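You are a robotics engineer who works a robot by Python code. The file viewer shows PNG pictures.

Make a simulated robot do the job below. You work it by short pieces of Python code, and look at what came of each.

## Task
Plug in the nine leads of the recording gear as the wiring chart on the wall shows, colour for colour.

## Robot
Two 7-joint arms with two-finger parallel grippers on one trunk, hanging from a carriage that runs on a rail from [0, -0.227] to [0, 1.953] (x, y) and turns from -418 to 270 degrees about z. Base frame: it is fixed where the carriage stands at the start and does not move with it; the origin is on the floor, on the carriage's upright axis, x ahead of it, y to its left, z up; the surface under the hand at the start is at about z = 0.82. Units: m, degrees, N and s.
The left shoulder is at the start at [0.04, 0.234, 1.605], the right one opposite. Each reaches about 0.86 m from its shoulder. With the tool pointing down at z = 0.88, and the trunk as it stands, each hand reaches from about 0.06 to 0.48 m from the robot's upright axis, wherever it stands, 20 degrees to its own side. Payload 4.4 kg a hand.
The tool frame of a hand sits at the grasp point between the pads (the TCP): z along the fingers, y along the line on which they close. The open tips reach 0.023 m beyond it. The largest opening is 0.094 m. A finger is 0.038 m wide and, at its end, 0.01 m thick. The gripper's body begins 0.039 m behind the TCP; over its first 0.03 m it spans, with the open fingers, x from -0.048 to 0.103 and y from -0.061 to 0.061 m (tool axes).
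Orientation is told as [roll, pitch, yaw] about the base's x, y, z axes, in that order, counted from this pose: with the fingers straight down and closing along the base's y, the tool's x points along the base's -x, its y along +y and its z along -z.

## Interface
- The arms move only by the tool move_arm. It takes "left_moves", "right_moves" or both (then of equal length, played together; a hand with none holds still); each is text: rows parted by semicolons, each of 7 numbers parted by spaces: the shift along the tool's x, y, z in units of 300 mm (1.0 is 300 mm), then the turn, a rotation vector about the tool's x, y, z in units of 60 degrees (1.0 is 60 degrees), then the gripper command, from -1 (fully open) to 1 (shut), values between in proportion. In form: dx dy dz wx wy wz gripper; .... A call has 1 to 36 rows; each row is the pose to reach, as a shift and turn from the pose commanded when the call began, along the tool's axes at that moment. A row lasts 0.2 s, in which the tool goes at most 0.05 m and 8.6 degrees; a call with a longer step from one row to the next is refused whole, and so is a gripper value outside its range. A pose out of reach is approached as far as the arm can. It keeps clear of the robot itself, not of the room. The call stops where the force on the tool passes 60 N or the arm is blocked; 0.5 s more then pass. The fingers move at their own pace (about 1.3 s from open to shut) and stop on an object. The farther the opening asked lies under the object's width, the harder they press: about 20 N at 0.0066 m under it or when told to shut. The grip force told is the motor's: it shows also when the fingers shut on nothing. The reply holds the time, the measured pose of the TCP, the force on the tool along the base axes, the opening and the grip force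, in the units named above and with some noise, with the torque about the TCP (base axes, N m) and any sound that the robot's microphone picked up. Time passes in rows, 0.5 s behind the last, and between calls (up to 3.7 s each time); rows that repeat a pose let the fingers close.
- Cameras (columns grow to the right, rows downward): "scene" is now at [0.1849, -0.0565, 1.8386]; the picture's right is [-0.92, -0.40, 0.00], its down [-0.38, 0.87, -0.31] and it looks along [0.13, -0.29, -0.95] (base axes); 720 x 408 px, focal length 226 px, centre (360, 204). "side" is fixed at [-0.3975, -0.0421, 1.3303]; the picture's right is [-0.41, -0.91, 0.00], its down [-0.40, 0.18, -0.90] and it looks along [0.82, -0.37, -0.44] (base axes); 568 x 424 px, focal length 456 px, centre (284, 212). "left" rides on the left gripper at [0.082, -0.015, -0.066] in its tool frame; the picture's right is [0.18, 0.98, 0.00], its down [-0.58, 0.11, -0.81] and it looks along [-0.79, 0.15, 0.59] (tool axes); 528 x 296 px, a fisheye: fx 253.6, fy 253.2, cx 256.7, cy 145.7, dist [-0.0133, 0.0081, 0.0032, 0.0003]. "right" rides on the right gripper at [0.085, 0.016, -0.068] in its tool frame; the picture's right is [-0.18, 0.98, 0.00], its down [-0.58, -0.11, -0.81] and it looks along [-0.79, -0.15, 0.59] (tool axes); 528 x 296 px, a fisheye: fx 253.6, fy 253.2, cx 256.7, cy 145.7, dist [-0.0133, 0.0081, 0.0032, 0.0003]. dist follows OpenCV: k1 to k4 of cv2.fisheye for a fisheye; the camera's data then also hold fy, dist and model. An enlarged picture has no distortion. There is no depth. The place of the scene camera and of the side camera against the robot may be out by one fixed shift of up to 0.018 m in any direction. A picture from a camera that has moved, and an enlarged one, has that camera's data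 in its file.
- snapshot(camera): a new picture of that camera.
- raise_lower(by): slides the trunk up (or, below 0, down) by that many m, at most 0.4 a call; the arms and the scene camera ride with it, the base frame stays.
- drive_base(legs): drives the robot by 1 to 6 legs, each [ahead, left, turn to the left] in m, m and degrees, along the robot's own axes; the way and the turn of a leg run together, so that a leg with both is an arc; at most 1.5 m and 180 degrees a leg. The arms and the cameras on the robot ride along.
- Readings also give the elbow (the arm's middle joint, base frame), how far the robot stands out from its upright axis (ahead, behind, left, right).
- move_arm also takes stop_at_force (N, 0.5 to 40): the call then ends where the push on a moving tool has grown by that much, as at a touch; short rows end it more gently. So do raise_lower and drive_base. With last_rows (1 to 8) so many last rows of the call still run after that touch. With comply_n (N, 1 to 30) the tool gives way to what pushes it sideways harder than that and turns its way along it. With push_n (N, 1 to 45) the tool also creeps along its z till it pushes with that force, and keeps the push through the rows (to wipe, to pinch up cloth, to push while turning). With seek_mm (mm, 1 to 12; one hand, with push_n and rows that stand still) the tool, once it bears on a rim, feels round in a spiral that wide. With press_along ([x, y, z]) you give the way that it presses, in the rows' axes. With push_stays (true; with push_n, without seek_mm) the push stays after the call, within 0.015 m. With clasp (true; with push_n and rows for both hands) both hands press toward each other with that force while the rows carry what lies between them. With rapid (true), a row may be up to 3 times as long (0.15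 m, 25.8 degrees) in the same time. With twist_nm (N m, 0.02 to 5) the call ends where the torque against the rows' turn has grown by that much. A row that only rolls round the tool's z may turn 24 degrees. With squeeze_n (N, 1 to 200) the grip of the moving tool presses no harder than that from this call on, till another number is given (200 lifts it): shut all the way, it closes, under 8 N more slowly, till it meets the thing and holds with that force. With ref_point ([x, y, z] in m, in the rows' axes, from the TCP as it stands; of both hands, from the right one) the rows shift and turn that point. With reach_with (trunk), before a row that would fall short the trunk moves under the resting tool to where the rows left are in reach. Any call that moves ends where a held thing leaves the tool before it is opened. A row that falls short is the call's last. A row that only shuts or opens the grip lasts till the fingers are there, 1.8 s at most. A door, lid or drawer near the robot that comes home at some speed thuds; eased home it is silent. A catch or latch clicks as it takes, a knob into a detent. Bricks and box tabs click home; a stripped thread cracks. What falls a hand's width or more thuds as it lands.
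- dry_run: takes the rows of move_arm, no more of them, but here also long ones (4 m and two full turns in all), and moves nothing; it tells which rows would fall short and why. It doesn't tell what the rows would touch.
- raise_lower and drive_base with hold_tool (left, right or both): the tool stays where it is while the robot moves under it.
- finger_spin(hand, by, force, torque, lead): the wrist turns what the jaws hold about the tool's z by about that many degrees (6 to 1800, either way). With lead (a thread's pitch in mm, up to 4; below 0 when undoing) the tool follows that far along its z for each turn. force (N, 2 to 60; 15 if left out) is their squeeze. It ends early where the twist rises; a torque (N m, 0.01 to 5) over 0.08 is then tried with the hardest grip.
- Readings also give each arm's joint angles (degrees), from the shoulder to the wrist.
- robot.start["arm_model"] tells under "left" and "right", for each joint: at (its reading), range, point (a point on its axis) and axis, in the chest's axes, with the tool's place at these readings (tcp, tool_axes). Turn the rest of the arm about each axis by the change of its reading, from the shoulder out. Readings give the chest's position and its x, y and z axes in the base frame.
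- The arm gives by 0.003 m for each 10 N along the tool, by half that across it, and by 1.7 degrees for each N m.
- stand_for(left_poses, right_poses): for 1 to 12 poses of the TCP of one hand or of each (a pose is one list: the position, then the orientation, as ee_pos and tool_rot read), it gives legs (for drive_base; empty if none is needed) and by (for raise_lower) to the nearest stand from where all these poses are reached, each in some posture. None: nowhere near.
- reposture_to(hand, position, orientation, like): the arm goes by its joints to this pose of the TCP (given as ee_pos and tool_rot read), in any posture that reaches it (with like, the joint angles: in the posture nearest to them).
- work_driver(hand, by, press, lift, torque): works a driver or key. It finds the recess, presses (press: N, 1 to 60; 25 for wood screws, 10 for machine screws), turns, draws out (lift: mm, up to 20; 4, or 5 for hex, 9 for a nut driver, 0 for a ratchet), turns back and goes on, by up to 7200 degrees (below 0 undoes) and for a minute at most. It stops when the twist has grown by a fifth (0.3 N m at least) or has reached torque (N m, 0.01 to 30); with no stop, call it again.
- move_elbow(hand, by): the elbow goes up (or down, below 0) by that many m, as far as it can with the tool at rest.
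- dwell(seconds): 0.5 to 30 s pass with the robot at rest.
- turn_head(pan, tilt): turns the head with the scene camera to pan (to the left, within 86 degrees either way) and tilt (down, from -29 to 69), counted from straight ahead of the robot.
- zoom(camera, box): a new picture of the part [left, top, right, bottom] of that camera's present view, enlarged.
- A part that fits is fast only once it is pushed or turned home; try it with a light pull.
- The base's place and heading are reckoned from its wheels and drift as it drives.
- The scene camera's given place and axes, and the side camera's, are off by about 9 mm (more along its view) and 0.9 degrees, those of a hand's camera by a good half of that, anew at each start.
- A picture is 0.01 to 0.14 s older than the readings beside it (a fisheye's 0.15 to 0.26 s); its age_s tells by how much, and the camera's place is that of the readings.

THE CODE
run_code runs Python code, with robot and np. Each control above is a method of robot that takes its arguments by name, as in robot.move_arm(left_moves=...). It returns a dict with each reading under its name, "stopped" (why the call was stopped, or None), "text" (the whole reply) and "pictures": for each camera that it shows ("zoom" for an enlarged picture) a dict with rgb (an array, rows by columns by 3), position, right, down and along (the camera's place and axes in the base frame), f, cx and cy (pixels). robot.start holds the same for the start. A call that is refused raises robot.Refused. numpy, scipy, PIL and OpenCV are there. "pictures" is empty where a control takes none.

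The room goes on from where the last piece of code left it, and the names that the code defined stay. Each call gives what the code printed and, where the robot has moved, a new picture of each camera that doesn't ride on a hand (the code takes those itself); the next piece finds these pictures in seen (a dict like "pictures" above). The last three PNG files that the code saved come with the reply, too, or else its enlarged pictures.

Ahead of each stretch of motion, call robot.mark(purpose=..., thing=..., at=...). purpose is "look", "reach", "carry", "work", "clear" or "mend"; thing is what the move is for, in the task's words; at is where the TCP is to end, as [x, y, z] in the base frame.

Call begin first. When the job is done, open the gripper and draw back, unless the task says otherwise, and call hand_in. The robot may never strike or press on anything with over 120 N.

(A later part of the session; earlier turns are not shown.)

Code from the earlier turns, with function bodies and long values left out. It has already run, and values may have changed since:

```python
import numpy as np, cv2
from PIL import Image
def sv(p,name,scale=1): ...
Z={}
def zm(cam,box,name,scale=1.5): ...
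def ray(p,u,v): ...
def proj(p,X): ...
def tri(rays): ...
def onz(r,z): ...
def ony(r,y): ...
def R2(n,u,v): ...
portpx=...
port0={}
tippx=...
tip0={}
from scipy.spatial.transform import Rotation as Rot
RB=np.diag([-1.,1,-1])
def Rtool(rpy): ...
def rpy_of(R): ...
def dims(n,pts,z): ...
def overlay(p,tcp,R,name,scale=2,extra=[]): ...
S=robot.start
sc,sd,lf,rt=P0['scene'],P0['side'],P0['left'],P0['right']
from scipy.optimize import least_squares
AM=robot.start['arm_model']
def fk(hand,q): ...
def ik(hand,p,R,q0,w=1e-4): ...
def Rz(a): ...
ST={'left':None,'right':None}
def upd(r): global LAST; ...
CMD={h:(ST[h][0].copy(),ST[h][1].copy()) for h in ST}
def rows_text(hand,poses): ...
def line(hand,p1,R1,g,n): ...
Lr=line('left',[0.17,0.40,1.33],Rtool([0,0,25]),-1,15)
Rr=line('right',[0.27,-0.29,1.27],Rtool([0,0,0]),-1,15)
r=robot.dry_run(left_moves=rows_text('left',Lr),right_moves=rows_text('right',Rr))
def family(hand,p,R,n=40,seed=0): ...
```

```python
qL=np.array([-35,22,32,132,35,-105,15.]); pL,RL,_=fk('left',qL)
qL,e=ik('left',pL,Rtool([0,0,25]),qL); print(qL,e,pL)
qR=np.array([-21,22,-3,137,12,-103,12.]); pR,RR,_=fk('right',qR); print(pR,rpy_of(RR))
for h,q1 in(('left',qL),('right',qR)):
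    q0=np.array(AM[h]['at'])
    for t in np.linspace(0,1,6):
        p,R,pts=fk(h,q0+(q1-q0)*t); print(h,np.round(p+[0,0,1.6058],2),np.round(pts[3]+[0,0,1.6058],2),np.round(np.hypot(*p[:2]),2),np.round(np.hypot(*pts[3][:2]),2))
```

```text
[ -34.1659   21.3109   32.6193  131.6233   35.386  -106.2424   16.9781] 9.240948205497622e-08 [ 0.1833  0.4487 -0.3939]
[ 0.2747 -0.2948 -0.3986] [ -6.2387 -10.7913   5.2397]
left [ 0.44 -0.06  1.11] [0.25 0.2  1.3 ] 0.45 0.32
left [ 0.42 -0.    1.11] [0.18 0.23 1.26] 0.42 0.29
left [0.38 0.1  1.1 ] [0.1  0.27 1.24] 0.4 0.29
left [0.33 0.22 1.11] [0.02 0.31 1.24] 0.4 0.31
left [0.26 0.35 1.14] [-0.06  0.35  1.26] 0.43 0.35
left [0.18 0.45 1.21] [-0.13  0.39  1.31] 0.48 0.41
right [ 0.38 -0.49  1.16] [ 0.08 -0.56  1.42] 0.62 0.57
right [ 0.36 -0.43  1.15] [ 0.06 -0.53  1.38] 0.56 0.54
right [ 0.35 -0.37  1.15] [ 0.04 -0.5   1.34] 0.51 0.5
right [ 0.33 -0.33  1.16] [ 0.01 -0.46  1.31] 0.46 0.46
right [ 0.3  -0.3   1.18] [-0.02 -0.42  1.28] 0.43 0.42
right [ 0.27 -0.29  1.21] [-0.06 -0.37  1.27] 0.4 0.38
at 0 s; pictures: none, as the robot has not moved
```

```python
H0=1.6058
qL,e=ik('left',np.array([0.19,0.41,-0.40]),Rtool([0,0,25]),qL); print(qL,e)
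def brief(r,h='left'):
    upd(r)
    print('t',r['time_s'],'stop',r['stopped'],'|',h,r[h+'_ee_pos'],r[h+'_tool_rot'],'F',r[h+'_wrist_force'],'M',r[h+'_moment'],'w',r[h+'_grip_width'],'gf',r[h+'_finger_force'],'elb',r[h+'_elbow'],'q',r[h+'_joint angles'])
robot.mark(purpose='clear',thing='idle right arm, folded in before turning to the leads',at=[0.275,-0.295,1.207])
r=robot.reposture_to(hand='right',position=list(pR+[0,0,H0]),orientation=list(rpy_of(RR)),like=list(qR)); brief(r,'right')
robot.mark(purpose='reach',thing='red lead',at=[0.19,0.41,1.206])
r=robot.reposture_to(hand='left',position=[0.19,0.41,H0-0.40],orientation=[0,0,25],like=list(qL)); brief(r)
print(r['text'])
```

```text
[ -32.9254   18.9061   26.614   134.479    30.6351 -107.2588   20.4748] 3.8838580372373647e-07
t 2.1 stop None | right [0.2748, -0.2939, 1.2059] [-6.2, -10.9, 5.6] F [-0.2, -0.2, -0.3] M [0.03, 0.03, -0.02] w 0.0941 gf 0.1 elb [-0.0529, -0.373, 1.2698] q [-21.0, 22.4, -3.1, 137.0, 12.3, -102.8, 12.2]
t 5.3 stop None | left [0.1903, 0.4102, 1.2057] [0.1, 0.2, 25.0] F [-0.8, 0.0, -0.1] M [0.02, 0.02, 0.01] w 0.0942 gf 0.2 elb [-0.1254, 0.3722, 1.298] q [-33.0, 19.3, 26.5, 134.5, 31.0, -107.4, 20.9]
time_s: 5.3
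left_ee_pos: [0.1903, 0.4102, 1.2057]
left_tool_rot: [0.1, 0.2, 25.0]
left_wrist_force: [-0.8, 0.0, -0.1]
left_moment: [0.02, 0.02, 0.01]
left_grip_width: 0.0942
left_finger_force: 0.2
left_joint angles: [-33.0, 19.3, 26.5, 134.5, 31.0, -107.4, 20.9]
left_elbow: [-0.1254, 0.3722, 1.298]
right_ee_pos: [0.2741, -0.2942, 1.2075]
right_tool_rot: [-6.2, -10.9, 5.6]
right_wrist_force: [1.1, 0.3, 0.2]
right_moment: [0.0, 0.0, -0.03]
right_grip_width: 0.0941
right_finger_force: 0.0
right_joint angles: [-21.1, 22.5, -3.2, 137.1, 12.3, -102.7, 12.2]
right_elbow: [-0.0587, -0.3765, 1.2716]
trunk travel left (down, up): [-0.742, 0.028]
robot x, y, heading: [-0.0005, -0.0, 0.1]
stands out: [0.313, 0.197, 0.474, 0.446]
chest position: [0.0015, 0.0001, 1.6059]
chest axes: [[1.0, 0.0, 0.0001], [0.0, 1.0, 0.0], [-0.0001, 0.0, 1.0]]
head pan, tilt: [-66.2, 71.7]
at 5 s; pictures: scene, side
```

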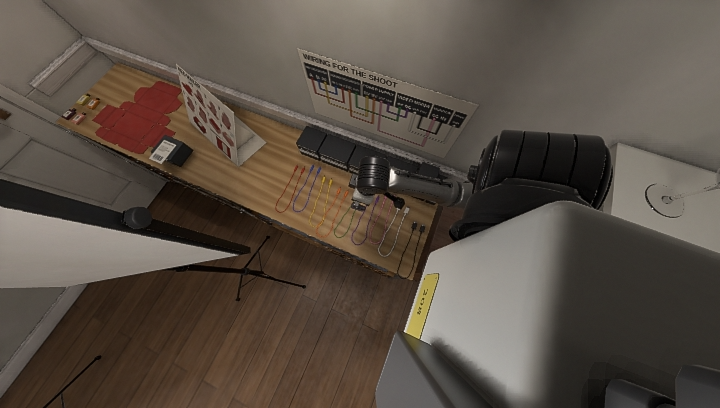

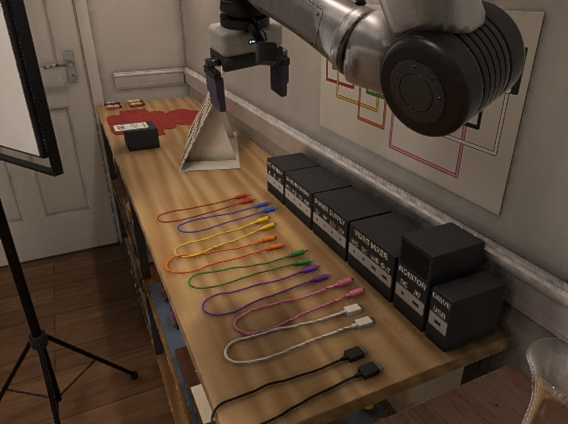

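```python
zm('scene',[292,42,484,160],'chart',2)
robot.mark(purpose='reach',thing='red lead',at=[0.29,-0.385,1.206])
r=robot.drive_base(legs=[[0,0,-115]]); brief(r); print(r['robot x, y, heading'],r['stands out'],r['right_ee_pos'],r['right_elbow'])
```

```text
t 10.4 stop None | left [0.2868, -0.3488, 1.2062] [0.1, 0.1, -90.6] F [-1.1, -0.2, 0.8] M [-0.02, -0.01, -0.02] w 0.0942 gf 0.1 elb [0.3898, -0.0489, 1.2965] q [-32.9, 19.3, 26.4, 134.4, 30.9, -107.4, 20.9]
[0.0015, -0.0029, -116.0] [0.313, 0.197, 0.474, 0.446] [-0.3835, -0.1197, 1.208] [-0.3173, 0.2109, 1.2672]
at 10 s; pictures: scene, side, chart.png
```

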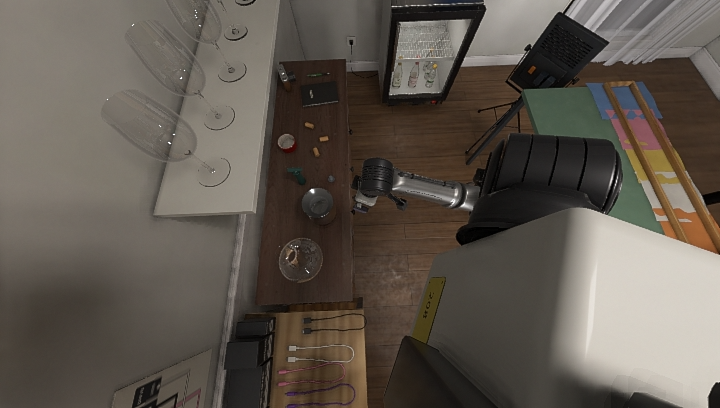

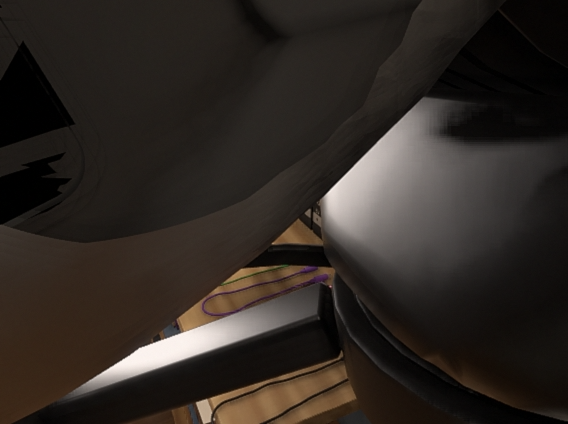

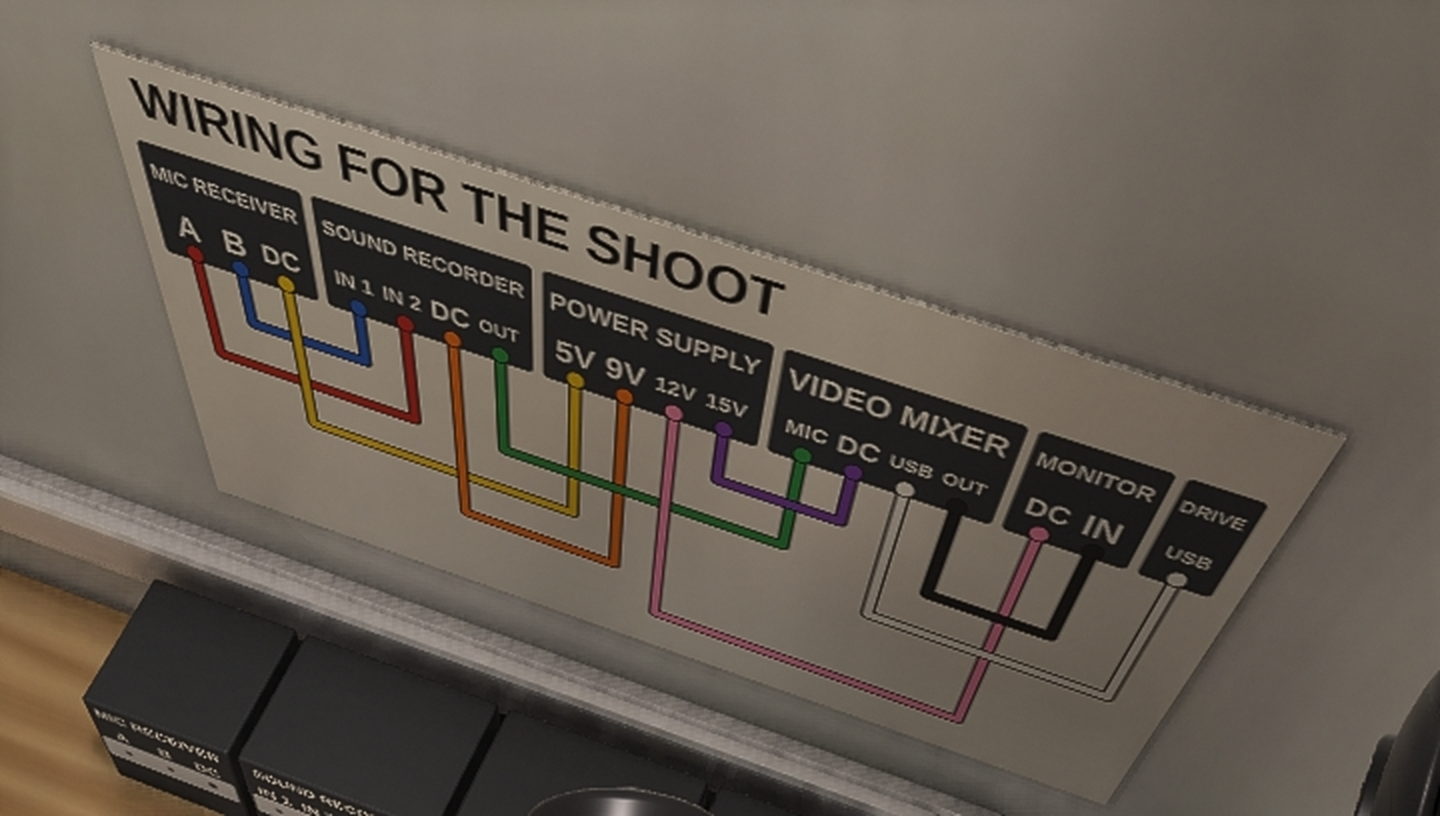

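```python
hd=np.radians(LAST['robot x, y, heading'][2]); d=np.array([0,-0.05])
robot.mark(purpose='reach',thing='red lead',at=[0.287,-0.40,0.906])
r=robot.drive_base(legs=[[float(d@[np.cos(hd),np.sin(hd)]),float(d@[-np.sin(hd),np.cos(hd)]),0]]); brief(r); print(r['robot x, y, heading'])
r=robot.raise_lower(by=-0.30); brief(r); print(r['right_ee_pos'],r['right_wrist_force'],r['chest position'])
r=robot.turn_head(pan=58,tilt=55); brief(r)
p=robot.snapshot(camera='left'); print(p.keys()); sv(p['pictures']['left'],'l.png',2)
```

```text
t 11.5 stop None | left [0.2877, -0.3997, 1.2062] [0.1, 0.1, -90.7] F [-0.3, 0.1, -0.6] M [0.0, -0.03, 0.01] w 0.0942 gf 0.1 elb [0.3894, -0.096, 1.2994] q [-32.9, 19.3, 26.4, 134.4, 30.9, -107.4, 20.9]
[-0.0038, -0.0513, -115.6]
t 15.7 stop None | left [0.286, -0.4002, 0.9062] [0.1, 0.1, -90.7] F [-0.4, 0.2, -0.2] M [0.03, 0.02, -0.02] w 0.0942 gf 0.1 elb [0.3891, -0.0978, 1.0006] q [-32.9, 19.3, 26.4, 134.5, 30.9, -107.4, 20.9]
[-0.3843, -0.1694, 0.9077] [1.1, -0.6, -1.5] [-0.0003, -0.0499, 1.3062]
t 18.2 stop None | left [0.286, -0.4002, 0.9057] [0.0, 0.1, -90.7] F [0.8, -0.6, 0.4] M [-0.01, 0.0, 0.02] w 0.0942 gf 0.1 elb [0.3922, -0.0979, 0.9965] q [-32.9, 19.3, 26.4, 134.4, 30.9, -107.4, 20.9]
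dict_keys(['stopped', 'text', 'taken', 'pictures'])
at 18 s; pictures: scene, side, l.png
```

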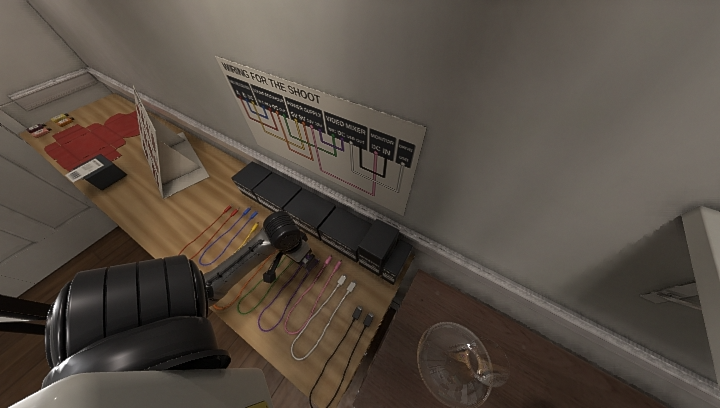

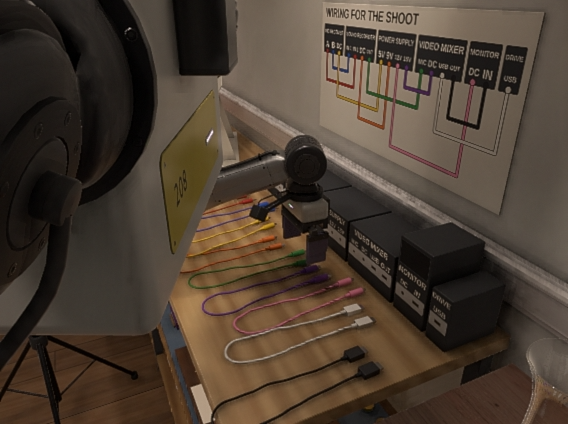

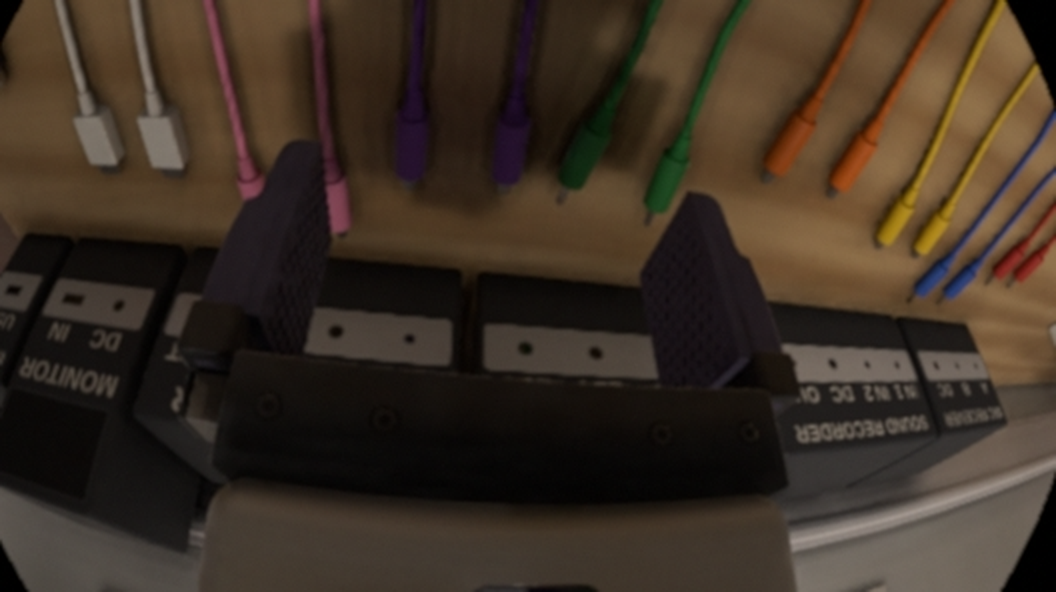

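```python
pl=p['pictures']['left']
zm('left',[150,55,350,195],'h1',2)
zm('left',[385,85,525,215],'h2',2)
zm('left',[0,40,140,170],'h3',2)
for k in ['h1','h2','h3']: print({a:b for a,b in Z[k].items() if a!='rgb'},Z[k]['rgb'].shape)
POSE={k:(ST['left'][0].copy(),ST['left'][1].copy()) for k in ['h1','h2','h3']}
```

```text
{'position': array([ 0.2732, -0.3181,  0.9715]), 'right': array([0.9851, 0.1719, 0.0019]), 'down': array([ 0.1006, -0.5856,  0.8043]), 'along': array([ 0.1394, -0.7921, -0.5942]), 'f': 602.2, 'cx': 283.7, 'cy': 321.3, 'age_s': 0.238} (528, 528, 3)
{'position': array([ 0.2732, -0.3181,  0.9715]), 'right': array([0.9851, 0.1719, 0.0019]), 'down': array([ 0.1006, -0.5856,  0.8043]), 'along': array([ 0.1394, -0.7921, -0.5942]), 'f': 404.9, 'cx': -225.3, 'cy': 250.8, 'age_s': 0.238} (528, 528, 3)
{'position': array([ 0.2732, -0.3181,  0.9715]), 'right': array([0.9851, 0.1719, 0.0019]), 'down': array([ 0.1006, -0.5856,  0.8043]), 'along': array([ 0.1394, -0.7921, -0.5942]), 'f': 410.5, 'cx': 732.6, 'cy': 383.5, 'age_s': 0.238} (528, 528, 3)
at 18 s; pictures: h1.png, h2.png, h3.png
```

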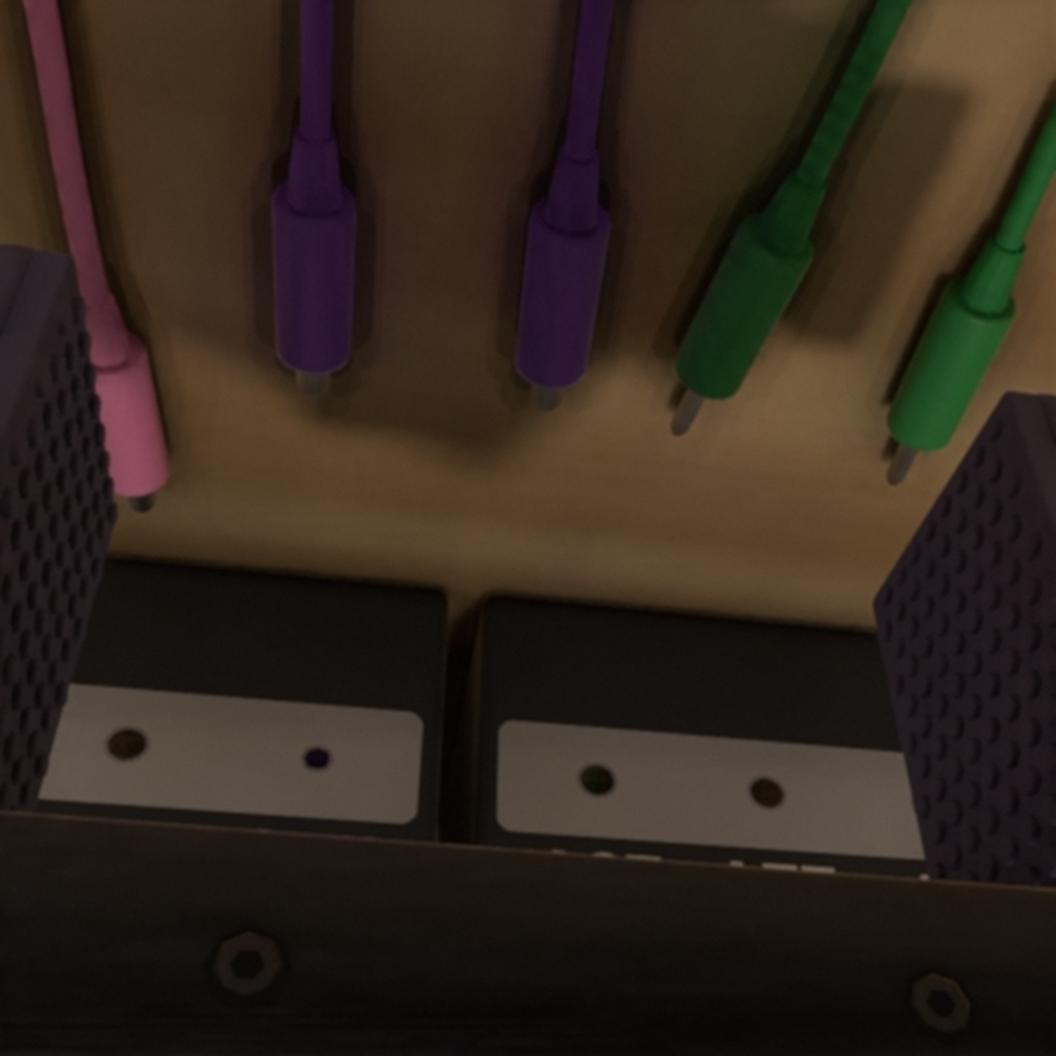

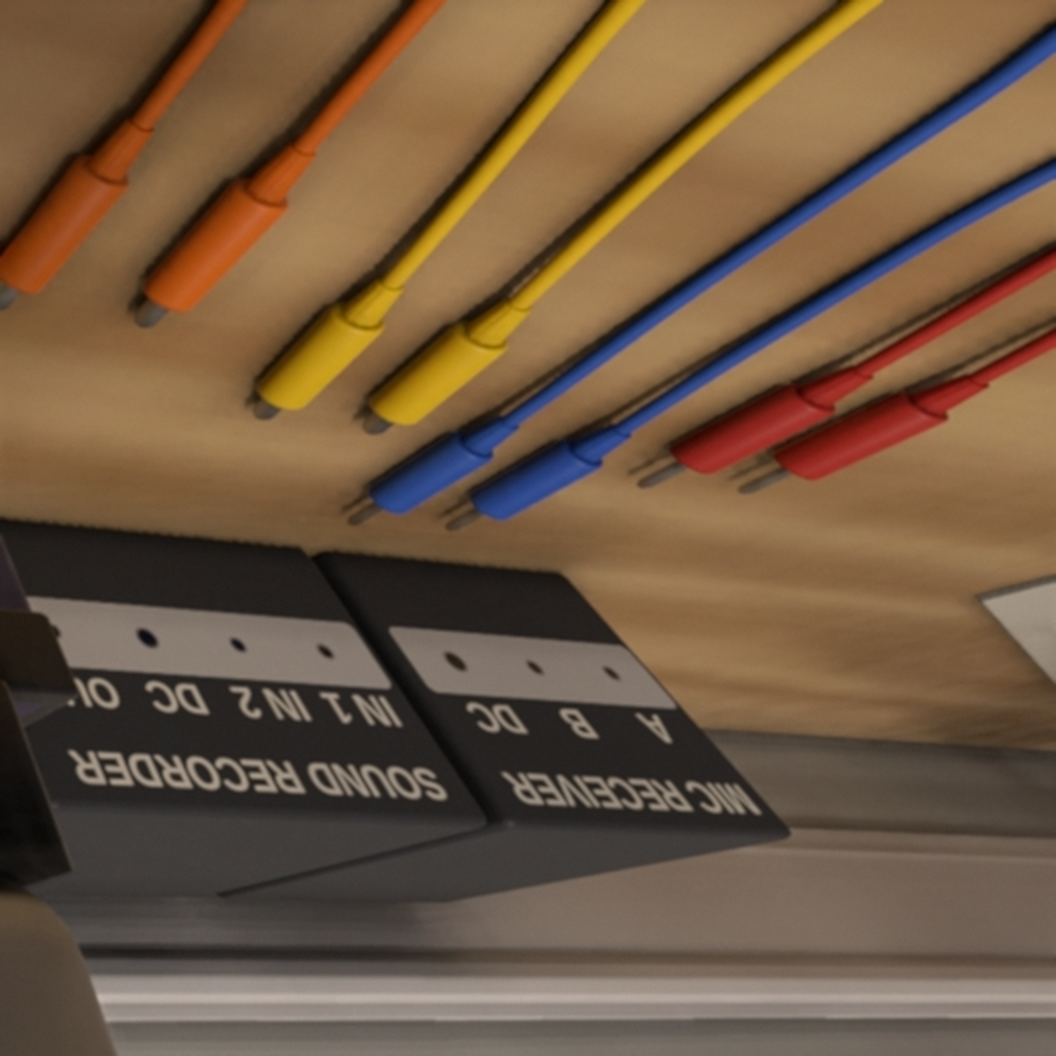

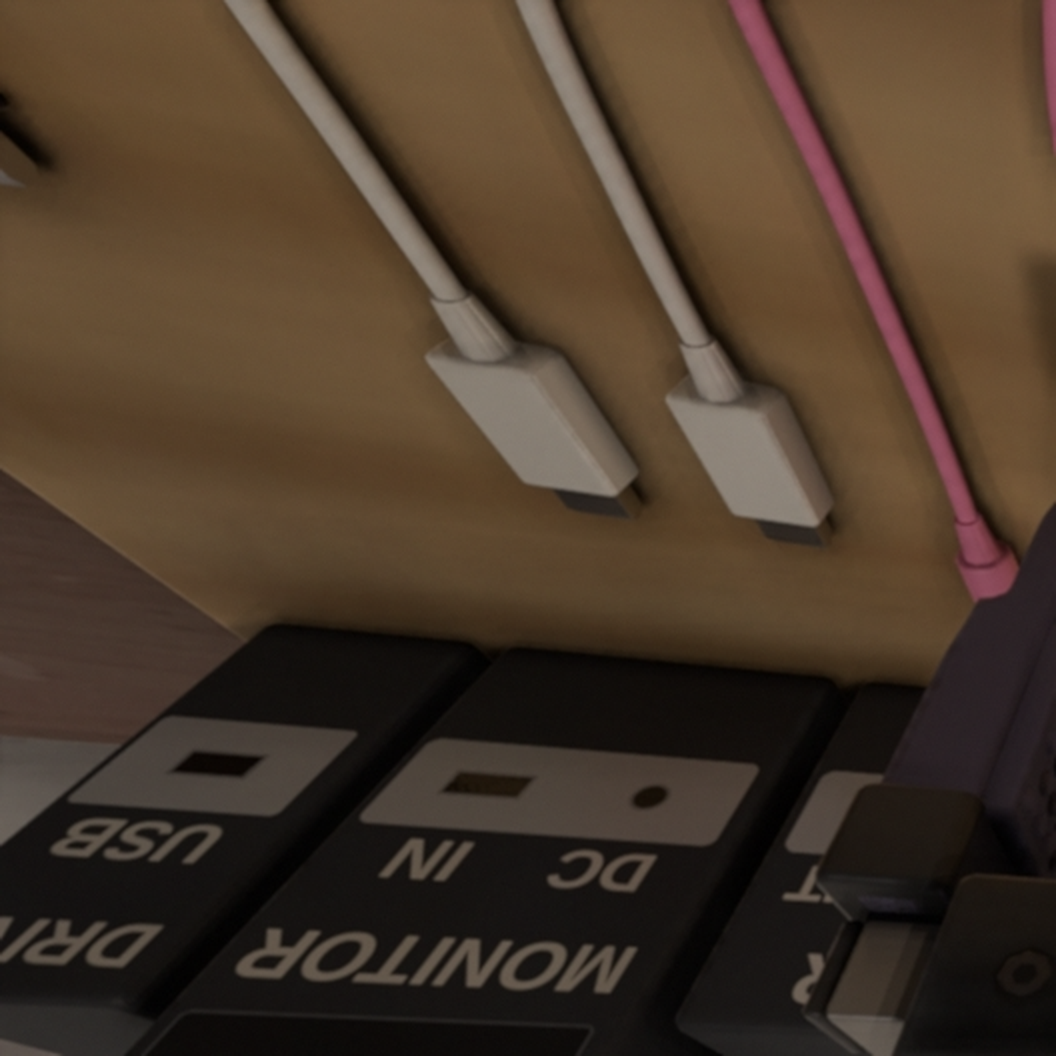

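```python
def blob(p,u,v,rad=14):
    g=np.asarray(p['rgb']).astype(float).mean(2)
    u0,v0=int(round(u)),int(round(v))
    x0,y0=max(0,u0-rad),max(0,v0-rad)
    w=g[y0:v0+rad+1,x0:u0+rad+1]
    w=cv2.GaussianBlur(w,(0,0),0.6)
    lo=w[max(0,v0-y0-2):v0-y0+3,max(0,u0-x0-2):u0-x0+3].min(); hi=np.percentile(w,70)
    m=(w<(lo+hi)/2+0.1*(hi-lo)).astype(np.uint8)
    n,lab=cv2.connectedComponents(m)
    l=lab[v0-y0,u0-x0]
    if l==0: return None
    ys,xs=np.nonzero(lab==l)
    if xs.min()==0 or ys.min()==0 or xs.max()==w.shape[1]-1 or ys.max()==w.shape[0]-1: return None
    return xs.mean()+x0+0.5,ys.mean()+y0+0.5,len(xs)
OBS=[] # (pic name, point name, u, v, sigma px)
def addhole(n,k,u,v,s=2):
    b=blob(Z[n],u/s,v/s,30 if k in('vUSB','vOUT','oIN','dUSB') else 14)
    if b is None or np.hypot(b[0]-u/s,b[1]-v/s)>2: print('no blob',n,k,b); OBS.append((n,k,u/s,v/s,1.0))
    else: OBS.append((n,k,b[0],b[1],0.4))
for k,(a,b) in portpx.items(): addhole(a[0],k,*a[1:]); addhole(b[0],k,*b[1:])
for n,k,u,v in [('h1','vDC',127,743),('h1','MIC',317,758),('h1','15V',597,779),('h1','12V',767,792),('h2','rDC',148,637),('h2','IN2',238,645),('h2','IN1',326,651),('h2','mDC',456,662),('h2','B',535,668),('h2','A',612,673),('h3','oDC',650,797),('h3','oIN',490,785),('h3','dUSB',217,764)]: addhole(n,k,u,v)
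for k,(a,b) in tippx.items():
    if k[:2] in('wh','bk'): continue
    OBS.append((a[0],k,a[1]/2,a[2]/2,1.5));OBS.append((b[0],k,b[1]/2,b[2]/2,1.5))
for n,k,u,v in [('h1','gr2',678,433),('h1','gr1',894,484),('h1','pu1',547,406),('h1','pu2',313,392),('h1','pk1',143,508),('h2','or1',142,323),('h2','yel2',259,415),('h2','yel1',370,430),('h2','blue2',351,523),('h2','blue1',448,528),('h2','red2',641,485),('h2','red1',742,490)]: OBS.append((n,k,u/2,v/2,2.0))
FOBS=[('l1',626,226,1,-1),('l1',684,558,-1,-1),('l2',396,240,1,1),('l2',219,517,-1,1)]
# nominal camera in tool frame
p0,R0=np.array(S['left_ee_pos']),Rtool(S['left_tool_rot'])
def camR(p): 
    M=np.array([p['right'],p['down'],p['along']]).T; U,_,Vt=np.linalg.svd(M); return U@Vt
TC0=R0.T@(Z['l1']['position']-p0); RC0=R0.T@camR(Z['l1']); print(TC0,RC0)
p1,R1=POSE['h1']; print(R1.T@(Z['h1']['position']-p1),R1.T@camR(Z['h1']))
```

```text
no blob s1 5V None
[ 0.0822 -0.0175 -0.064 ] [[ 0.1837 -0.5817 -0.7924]
 [ 0.983   0.1068  0.1495]
 [-0.0023 -0.8064  0.5914]]
[ 0.0821 -0.0138 -0.0657] [[ 0.1839 -0.5829 -0.7914]
 [ 0.9829  0.1078  0.1491]
 [-0.0016 -0.8053  0.5928]]
at 18 s; pictures: none, as the robot has not moved
```

```python
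CMD['left']=(np.array([0.2865,-0.4000,0.9060]),Rtool([0,0,-90.7]))
TCN=np.array([0.082,-0.015,-0.066]); RCN=RB@camR(Z['l1'])
for k in ['h1','h2','h3']: POSE[k]=0
HP=[(CMD['left'][0].copy(),CMD['left'][1].copy())]   # hand poses used for pictures
FIX=[] # (pic,u,v,tool point fn)
for n,u,v,sx,sy in FOBS: FIX.append((n,u/2,v/2,sx,sy,0.0942))
names=list(port0)+[k for k in tip0 if k[:2] not in('wh','bk')]
X0={**port0,**tip0}
groups=[['A','B','mDC'],['IN1','IN2','rDC','rOUT'],['5V','9V','12V','15V'],['MIC','vDC','vUSB','vOUT'],['oDC','oIN'],['dUSB']]
def rv(w): return Rot.from_rotvec(w).as_matrix()
def pin(p,Rc,c,X):
    d=Rc.T@(X-c); return np.array([p['cx']+p['f']*d[0]/d[2],p['cy']+p['f']*d[1]/d[2]])
def bundle(verbose=True):
    global CAL,PT
    nh=len(HP)
    def unpack(x):
        return x[0:6],x[6:12],x[12:18],x[18:21],x[21:21+6*nh].reshape(nh,6),dict(zip(names,x[21+6*nh:].reshape(-1,3)))
    RS,RSc=camR(Z['s1']),camR(Z['c1'])
    def f(x,split=False):
        s,c,h,fg,hp,pt=unpack(x); res=[]
        cams={'s':(rv(s[3:])@RS,Z['s1']['position']+s[:3]),'c':(rv(c[3:])@RSc,Z['c1']['position']+c[:3])}
        Rm,tm=rv(h[3:])@RCN,TCN+h[:3]
        for i,(p,R) in enumerate(HP):
            Rr=rv(hp[i,3:])@R; cams[i]=(Rr@Rm,p+hp[i,:3]+Rr@tm)
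        for n,k,u,v,sg in OBS:
            cam=cams[POSE[n]] if n in POSE else cams[n[0]]
            res+=list((pin(Z[n],*cam,pt[k])-[u,v])/sg)
        for n,u,v,sx,sy,w in FIX:
            res+=list((pin(Z[n],Rm,tm,np.array([sx*(0.019+fg[0]),sy*(w/2+fg[1]),0.023+fg[2]]))-[u,v])/1.5)
        n1=len(res)
        res+=list(s[:3]/0.012)+list(s[3:]/0.02)+list(c[:3]/0.012)+list(c[3:]/0.02)+list(h[:3]/0.004)+list(h[3:]/0.008)+list(fg/[0.001,0.0007,0.0003])
        res+=list((hp[:,:3]/0.0004).ravel())+list((hp[:,3:]/0.002).ravel())
        for g in groups:
            for a,b in zip(g,g[1:]): res.append((np.linalg.norm(pt[a]-pt[b])-0.034)/0.0002)
        zs=np.array([pt[k][2] for k in port0]); res+=list((zs-zs.mean())/0.0002)
        return (np.array(res),n1) if split else np.array(res)
    x0=np.r_[np.zeros(21+6*nh),np.concatenate([X0[k] for k in names])]
    sol=least_squares(f,x0,x_scale=0.001,loss='soft_l1',f_scale=2)
    s,c,h,fg,hp,pt=unpack(sol.x); PT=pt
    CAL=dict(Rm=rv(h[3:])@RCN,tm=TCN+h[:3],Rs=rv(s[3:])@RS,ts=Z['s1']['position']+s[:3],Rc=rv(c[3:])@RSc,tc=Z['c1']['position']+c[:3],fg=fg,hp=hp)
    r,n1=f(sol.x,True)
    cov=np.linalg.inv(sol.jac.T@sol.jac); sd=np.sqrt(np.diag(cov))
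    if verbose:
        print('side',s[:3],np.degrees(s[3:]),'\nscene',c[:3],np.degrees(c[3:]),'\nhand',h[:3],np.degrees(h[3:]),'sd',sd[12:15],np.degrees(sd[15:18]),'\nfg',fg,'rms',np.sqrt(np.mean(r[:n1]**2)))
        print('finger res',r[2*len(OBS):n1]); print('hp',hp*[1e3,1e3,1e3,57.3,57.3,57.3])
        for i,o in enumerate(OBS):
            if np.abs(r[2*i:2*i+2]).max()>2.5: print('big',o[:2],r[2*i:2*i+2])
    return pt
pt=bundle()
for k in names: print(k,pt[k])
```

```text
side [-0.0012 -0.0048  0.0117] [ 0.1267 -0.1308 -0.3088] 
scene [-0.0055  0.0007  0.0001] [-0.408  -0.5142 -0.2957] 
hand [ 0.0116 -0.001  -0.0054] [-0.6627 -0.1493 -0.3505] sd [0.0016 0.0005 0.0016] [0.1217 0.3655 0.1849] 
fg [-0.0013 -0.0006  0.    ] rms 0.22378054036952202
finger res [ 0.4095 -0.0346 -0.8075  0.9149  0.1934 -0.1483  0.0229 -0.6979]
hp [[ 0.0073  0.0044 -0.0118 -0.0051 -0.0872 -0.0027]]
A [ 0.6916 -0.5031  0.8628]
B [ 0.6576 -0.5031  0.8629]
mDC [ 0.6236 -0.5032  0.8629]
IN1 [ 0.5712 -0.5036  0.8628]
IN2 [ 0.5372 -0.5037  0.8628]
rDC [ 0.5033 -0.5038  0.8629]
rOUT [ 0.4693 -0.5039  0.8629]
5V [ 0.4166 -0.5041  0.8629]
9V [ 0.3826 -0.5043  0.8629]
12V [ 0.3486 -0.5043  0.8629]
15V [ 0.3146 -0.5045  0.8629]
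MIC [ 0.2617 -0.5048  0.8628]
vDC [ 0.2277 -0.5049  0.8629]
vUSB [ 0.1936 -0.505   0.8628]
vOUT [ 0.1596 -0.5052  0.8628]
oDC [ 0.1065 -0.5054  0.8629]
oIN [ 0.0724 -0.5055  0.8629]
dUSB [ 0.0192 -0.5057  0.8629]
red1 [ 0.6971 -0.4462  0.8232]
red2 [ 0.6593 -0.4492  0.8234]
blue1 [ 0.6226 -0.48    0.8233]
blue2 [ 0.5844 -0.4825  0.8238]
yel1 [ 0.5436 -0.4412  0.8232]
yel2 [ 0.5062 -0.4414  0.8227]
or1 [ 0.4462 -0.4166  0.8224]
or2 [ 0.405  -0.4174  0.8233]
gr1 [ 0.3617 -0.4553  0.8234]
gr2 [ 0.3191 -0.4497  0.8233]
pu1 [ 0.2956 -0.4478  0.823 ]
pu2 [ 0.2561 -0.4508  0.8233]
pk1 [ 0.2252 -0.4849  0.8234]
pk2 [ 0.1875 -0.4875  0.8228]
at 18 s; pictures: none, as the robot has not moved
```

```python
from scipy.interpolate import PchipInterpolator
def gcmd(w): return float(np.clip(1-2*w/0.094,-1,1))
GW=[0.094]
def cal(p,cam,pose=None):
    q=dict(p)
    if cam=='left':
        P,R=pose or CMD['left']; Rc=R@CAL['Rm']; c=P+R@CAL['tm']
    elif cam=='side': Rc,c=CAL['Rs'],CAL['ts']
    elif cam=='scene0': Rc,c=CAL['Rc'],CAL['tc']
    else: return q
    q.update(position=c,right=Rc[:,0],down=Rc[:,1],along=Rc[:,2]); return q
def path(wps,vmax=0.04,amax=7.0,nmin=2,hand='left'):
    """wps: list of (pos, rpy, width). Smooth rows through them."""
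    p0,R0=CMD[hand]
    P=[np.r_[p0,0,0,0,GW[0]]]
    for p,rpy,w in wps:
        R=Rtool(rpy) if np.ndim(rpy)==1 else rpy
        P.append(np.r_[p,Rot.from_matrix(R0.T@R).as_rotvec(),w])
    P=np.array(P)
    seg=np.maximum(np.maximum(np.linalg.norm(np.diff(P[:,:3],axis=0),axis=1)/vmax,np.degrees(np.linalg.norm(np.diff(P[:,3:6],axis=0),axis=1))/amax),1e-3)
    seg=np.maximum(seg,np.minimum(1.5,np.sqrt(seg)*1.5))
    s=np.r_[0,np.cumsum(seg)]; sp=PchipInterpolator(s,P)
    n=max(nmin,int(np.ceil(s[-1]*1.25)))
    while True:
        t=np.arange(1,n+1)/n; u=(0.5*t+0.5*(3*t*t-2*t**3))*s[-1]; Q=sp(u); D=np.diff(np.vstack([P[0],Q]),axis=0)
        if np.linalg.norm(D[:,:3],axis=1).max()<0.0485 and np.degrees(np.linalg.norm(D[:,3:6],axis=1)).max()<8.3: break
        n+=1
    return [(q[:3],R0@rv(q[3:6]),gcmd(q[6])) for q in Q]
def run(rows,hand='left',show=True,**kw):
    r=robot.move_arm(**{hand+'_moves':rows_text(hand,rows)},**kw); upd(r)
    CMD[hand]=(np.array(rows[-1][0]),rows[-1][1]); GW[0]=(1-rows[-1][2])*0.047
    if show: brief(r,hand)
    extra=[l for l in r['text'].split('\n') if not any(l.startswith(k) for k in('time_s','left_','right_','trunk travel','robot x','stands out','chest ','head pan'))]
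    if extra: print('  >>',extra)
    return r
def tolead(name,pic,a,b,z=0.8232):
    q=cal(Z[pic],'scene0'); A=onz(ray(q,a[0]/2,a[1]/2),z); B=onz(ray(q,b[0]/2,b[1]/2),z); d=(A-B)/np.linalg.norm(A-B)
    print(name,A,'yaw',round(np.degrees(np.arctan2(d[1],d[0])),1)); return A,d
A,d=tolead('red1','c1',(219,405),(169,506))
yaw=np.degrees(np.arctan2(d[1],d[0])); T=A-d*(0.012+0.028)
rows=path([([T[0],T[1],0.872],[0,0,yaw],0.024)]); print(len(rows),T)
print(robot.dry_run(left_moves=rows_text('left',rows))['text'])
```

```text
red1 [ 0.6971 -0.4464  0.8232] yaw -85.9
13 [ 0.6942 -0.4065  0.8232]
every row is in reach
at 18 s; pictures: scene, side
```

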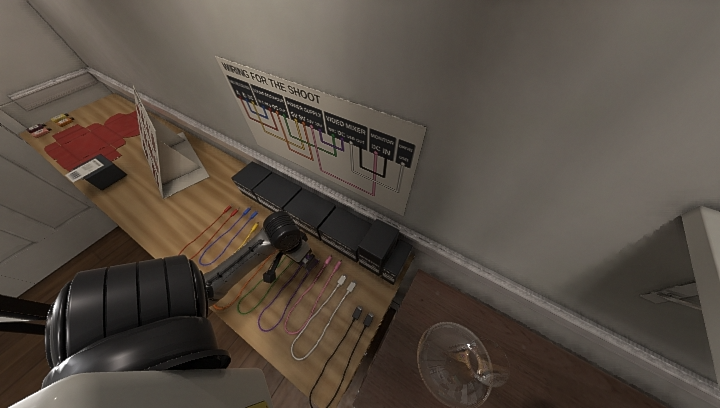

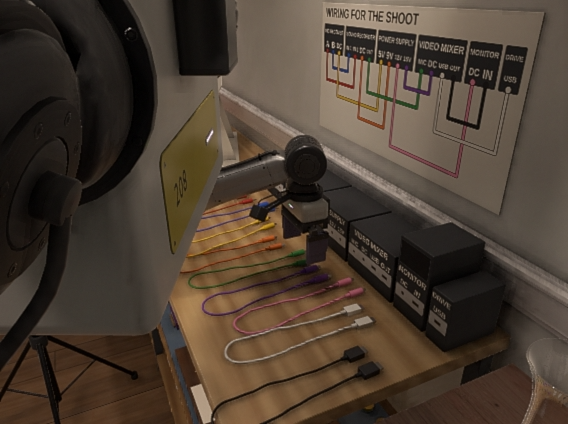

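```python
robot.mark(purpose='reach',thing='red lead, first plug',at=[float(T[0]),float(T[1]),0.872])
r=run(rows)
HP.append((CMD['left'][0].copy(),CMD['left'][1].copy()))
p=robot.snapshot(camera='left')['pictures']['left']; sv(p,'l.png',2)
zm('left',[190,35,330,185],'h4',2); POSE['h4']=1
zm('left',[20,60,230,190],'h5',2); POSE['h5']=1
print(CMD['left'][0],rpy_of(CMD['left'][1]), p['position']-CMD['left'][1]@TCN, rpy_of(camR(p)@RCN.T), r['chest position'])
```

```text
t 21.2 stop None | left [0.6951, -0.4075, 0.8728] [0.0, 0.1, -86.1] F [0.2, -0.4, 0.4] M [0.04, 0.03, -0.01] w 0.0236 gf 0.1 elb [0.5137, -0.1469, 1.1084] q [-46.1, 42.1, 56.2, 69.7, 60.9, -79.1, -26.1]
  >> ["left joints allow a turn about the tool's z of: [150.0, -270.0]"]
[ 0.6942 -0.4065  0.872 ] [  0.       0.     -85.8892] [ 0.6956 -0.4084  0.8715] [ -0.1811   0.1607 -86.0022] [-0.0003, -0.05, 1.3059]
at 21 s; pictures: scene, side, l.png, h4.png, h5.png
```

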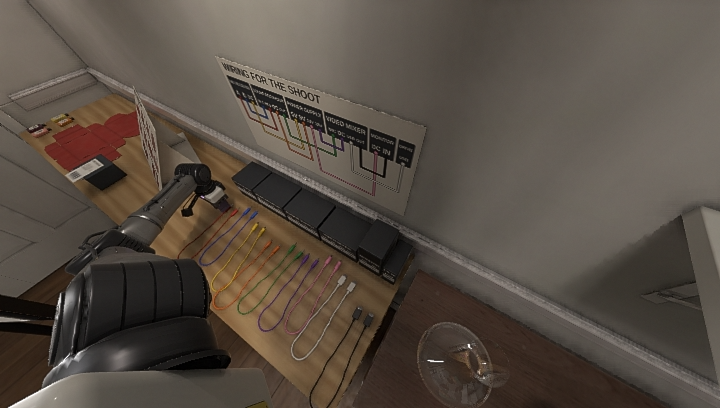

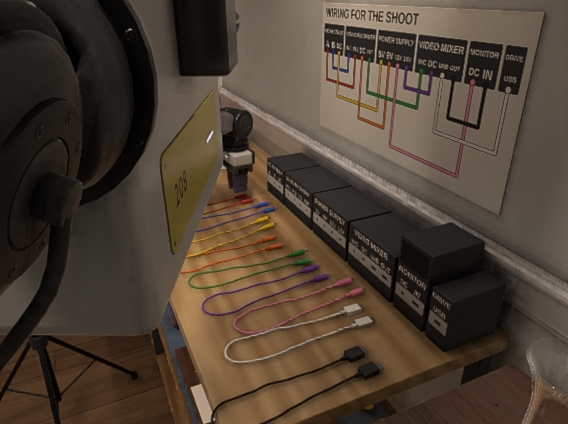

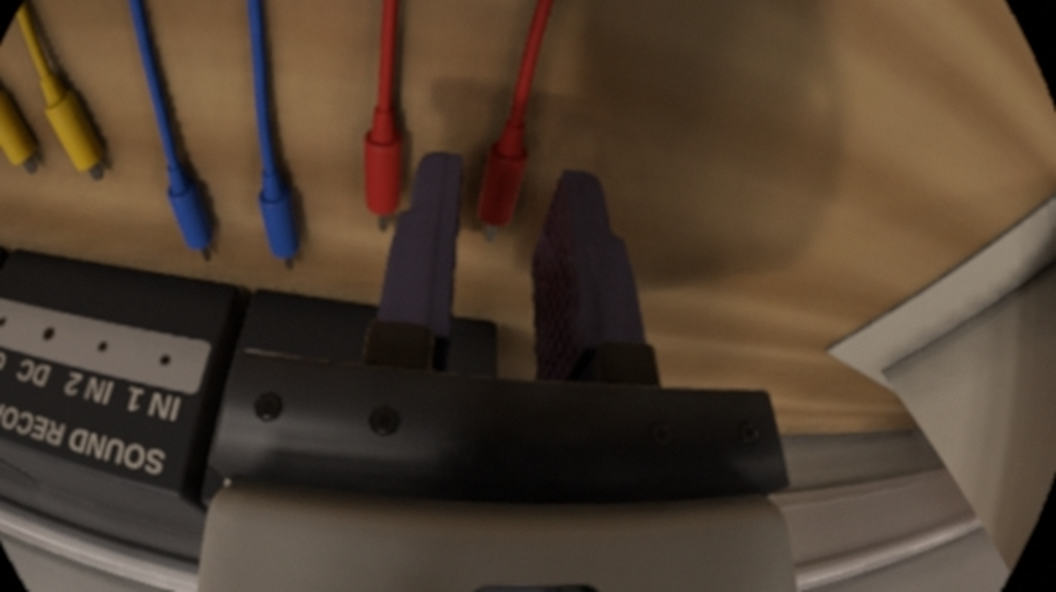

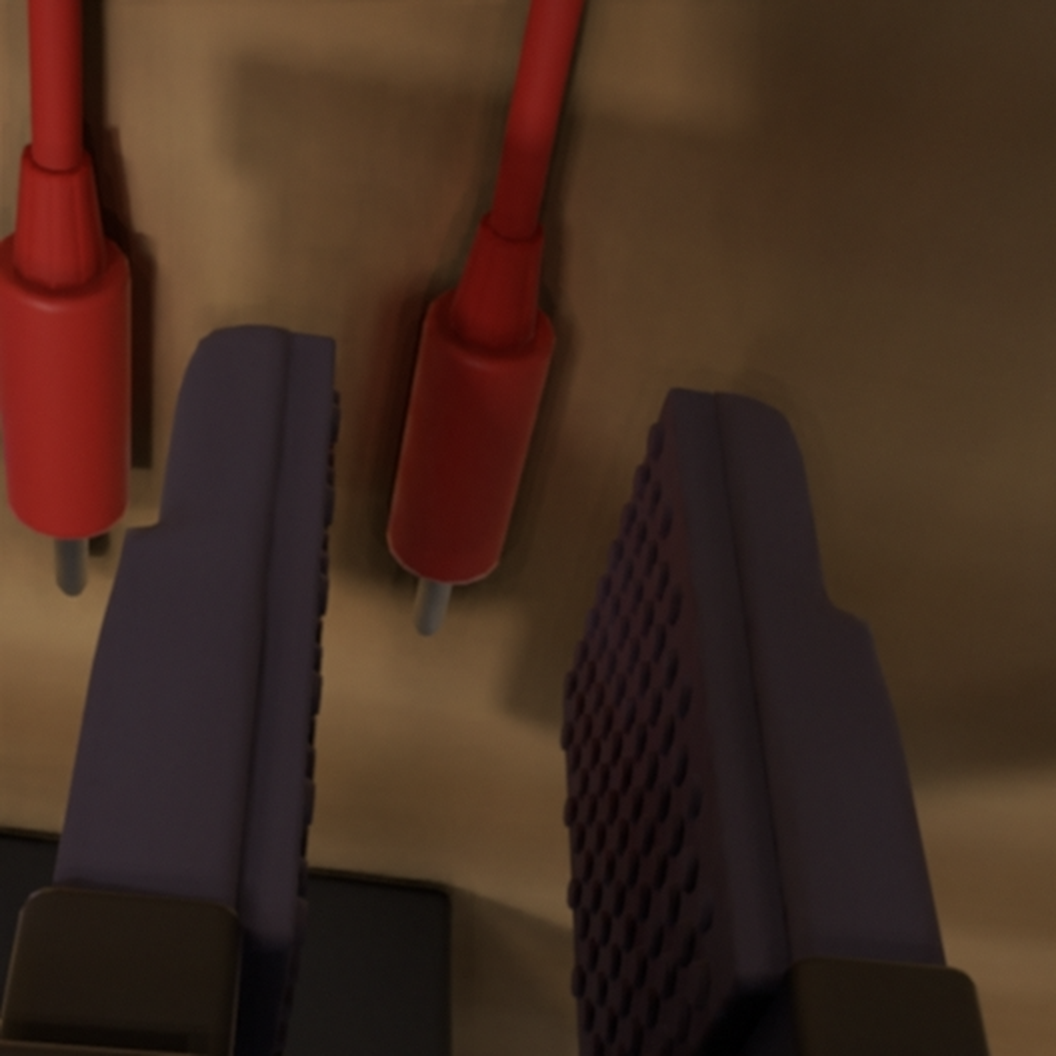

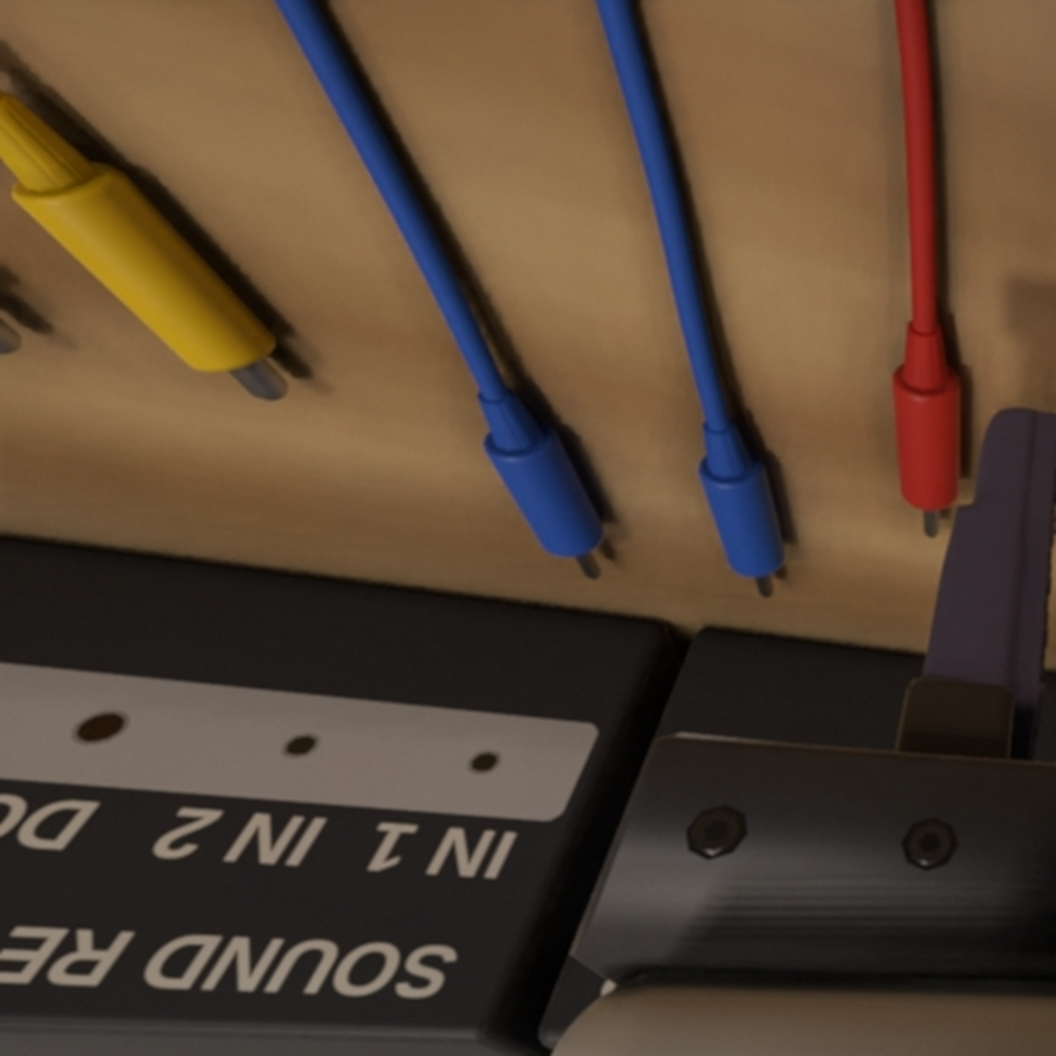

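```python
for n,k,u,v in [('h5','rDC',100,727),('h5','IN2',301,745),('h5','IN1',484,762)]: addhole(n,k,u,v)
for n,k,u,v in [('h4','red1',425,631),('h4','red2',72,592),('h5','yel1',280,395),('h5','blue2',596,575),('h5','blue1',767,593)]: OBS.append((n,k,u/2,v/2,2.0))
FIX+= [('h4',334/2,340/2,1,-1,0.0238),('h4',669/2,390/2,1,1,0.0238)]
pt=bundle()
for k in ['A','B','mDC','IN1','IN2','MIC','dUSB','red1','red2','blue1','pu1']: print(k,pt[k])
def draw_plug(im,q,face,d,kind,scale,col=(0,255,0)):
    L,rad,pl,pr=PD[kind]; d=d/np.linalg.norm(d); s=np.cross(d,[0,0,1.]); s/=np.linalg.norm(s); u=np.cross(s,d)
    def poly(P,closed=True): cv2.polylines(im,[np.round(proj(q,P)*scale*16).astype(np.int32)],closed,col,1,cv2.LINE_AA,4)
    a=np.linspace(0,2*np.pi,32)
    if np.ndim(rad)==0:
        ring=lambda c,r: c+r*(np.outer(np.cos(a),s)+np.outer(np.sin(a),u))
    else:
        ring=lambda c,r: c+np.array([[1,1],[1,-1],[-1,-1],[-1,1]])*np.array(r)@np.array([s,u])
    poly(ring(face,rad));poly(ring(face-d*L,rad));poly(ring(face+d*(pl-0.001),pr)); poly(np.array([face-d*(L+0.011),face+d*pl]),False)
PD={'jack':(0.028,0.0055,0.012,0.0016),'dc':(0.028,0.0058,0.008,0.0025),'usb':(0.028,(0.008,0.005),0.008,(0.0058,0.0022)),'hdmi':(0.028,(0.0095,0.0055),0.008,(0.007,0.0022))}
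def up(p,scale=2): return cv2.resize(np.asarray(p['rgb']).astype(np.uint8),None,fx=scale,fy=scale,interpolation=cv2.INTER_CUBIC)
q=cal(Z['h4'],'left'); im=up(q)
B=onz(ray(q,517/2,222/2),0.8225); d=(pt['red1']-B); d[2]=0; print(np.linalg.norm(d),np.degrees(np.arctan2(d[1],d[0]))); d/=np.linalg.norm(d)
draw_plug(im,q,pt['red1']-d*0.012,d,'jack',2); Image.fromarray(im).save('o.png')
zm('side',[200,150,295,221],'s12',2)
overlay(cal(Z['s12'],'side'),*CMD['left'],'s12.png',2,[(-.019,.019,.012,.022,-.03,.023,(0,255,0)),(-.019,.019,-.022,-.012,-.03,.023,(0,255,0))])
```

```text
side [-0.0027 -0.0016  0.0145] [ 0.1415 -0.1703 -0.3561] 
scene [-0.007   0.0034  0.0051] [-0.3702 -0.6019 -0.3418] 
hand [ 0.0142 -0.0012 -0.0079] [-0.6458 -0.1735 -0.2633] sd [0.0008 0.0003 0.0009] [0.1034 0.3559 0.1151] 
fg [-0.0009  0.0007  0.    ] rms 0.24178175642939334
finger res [ 0.0205  0.2534 -0.9109  1.023   0.0121 -0.2812  0.0488 -0.8347  0.6774  0.1831 -0.0649 -0.3164]
hp [[ 0.2987 -0.0481 -0.0594  0.0009 -0.1149  0.0184]
 [-0.2861  0.0461  0.0399 -0.0063 -0.0084 -0.043 ]]
A [ 0.6929 -0.5017  0.865 ]
B [ 0.6588 -0.5018  0.865 ]
mDC [ 0.6248 -0.5019  0.865 ]
IN1 [ 0.5721 -0.5021  0.865 ]
IN2 [ 0.538  -0.5022  0.865 ]
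MIC [ 0.2615 -0.5028  0.865 ]
dUSB [ 0.0184 -0.5034  0.8651]
red1 [ 0.6989 -0.4449  0.8252]
red2 [ 0.6609 -0.4479  0.8253]
blue1 [ 0.6236 -0.4784  0.8254]
pu1 [ 0.2956 -0.4457  0.8251]
0.05097277227513342 -86.55572344574468
at 21 s; pictures: o.png, s12.png
```

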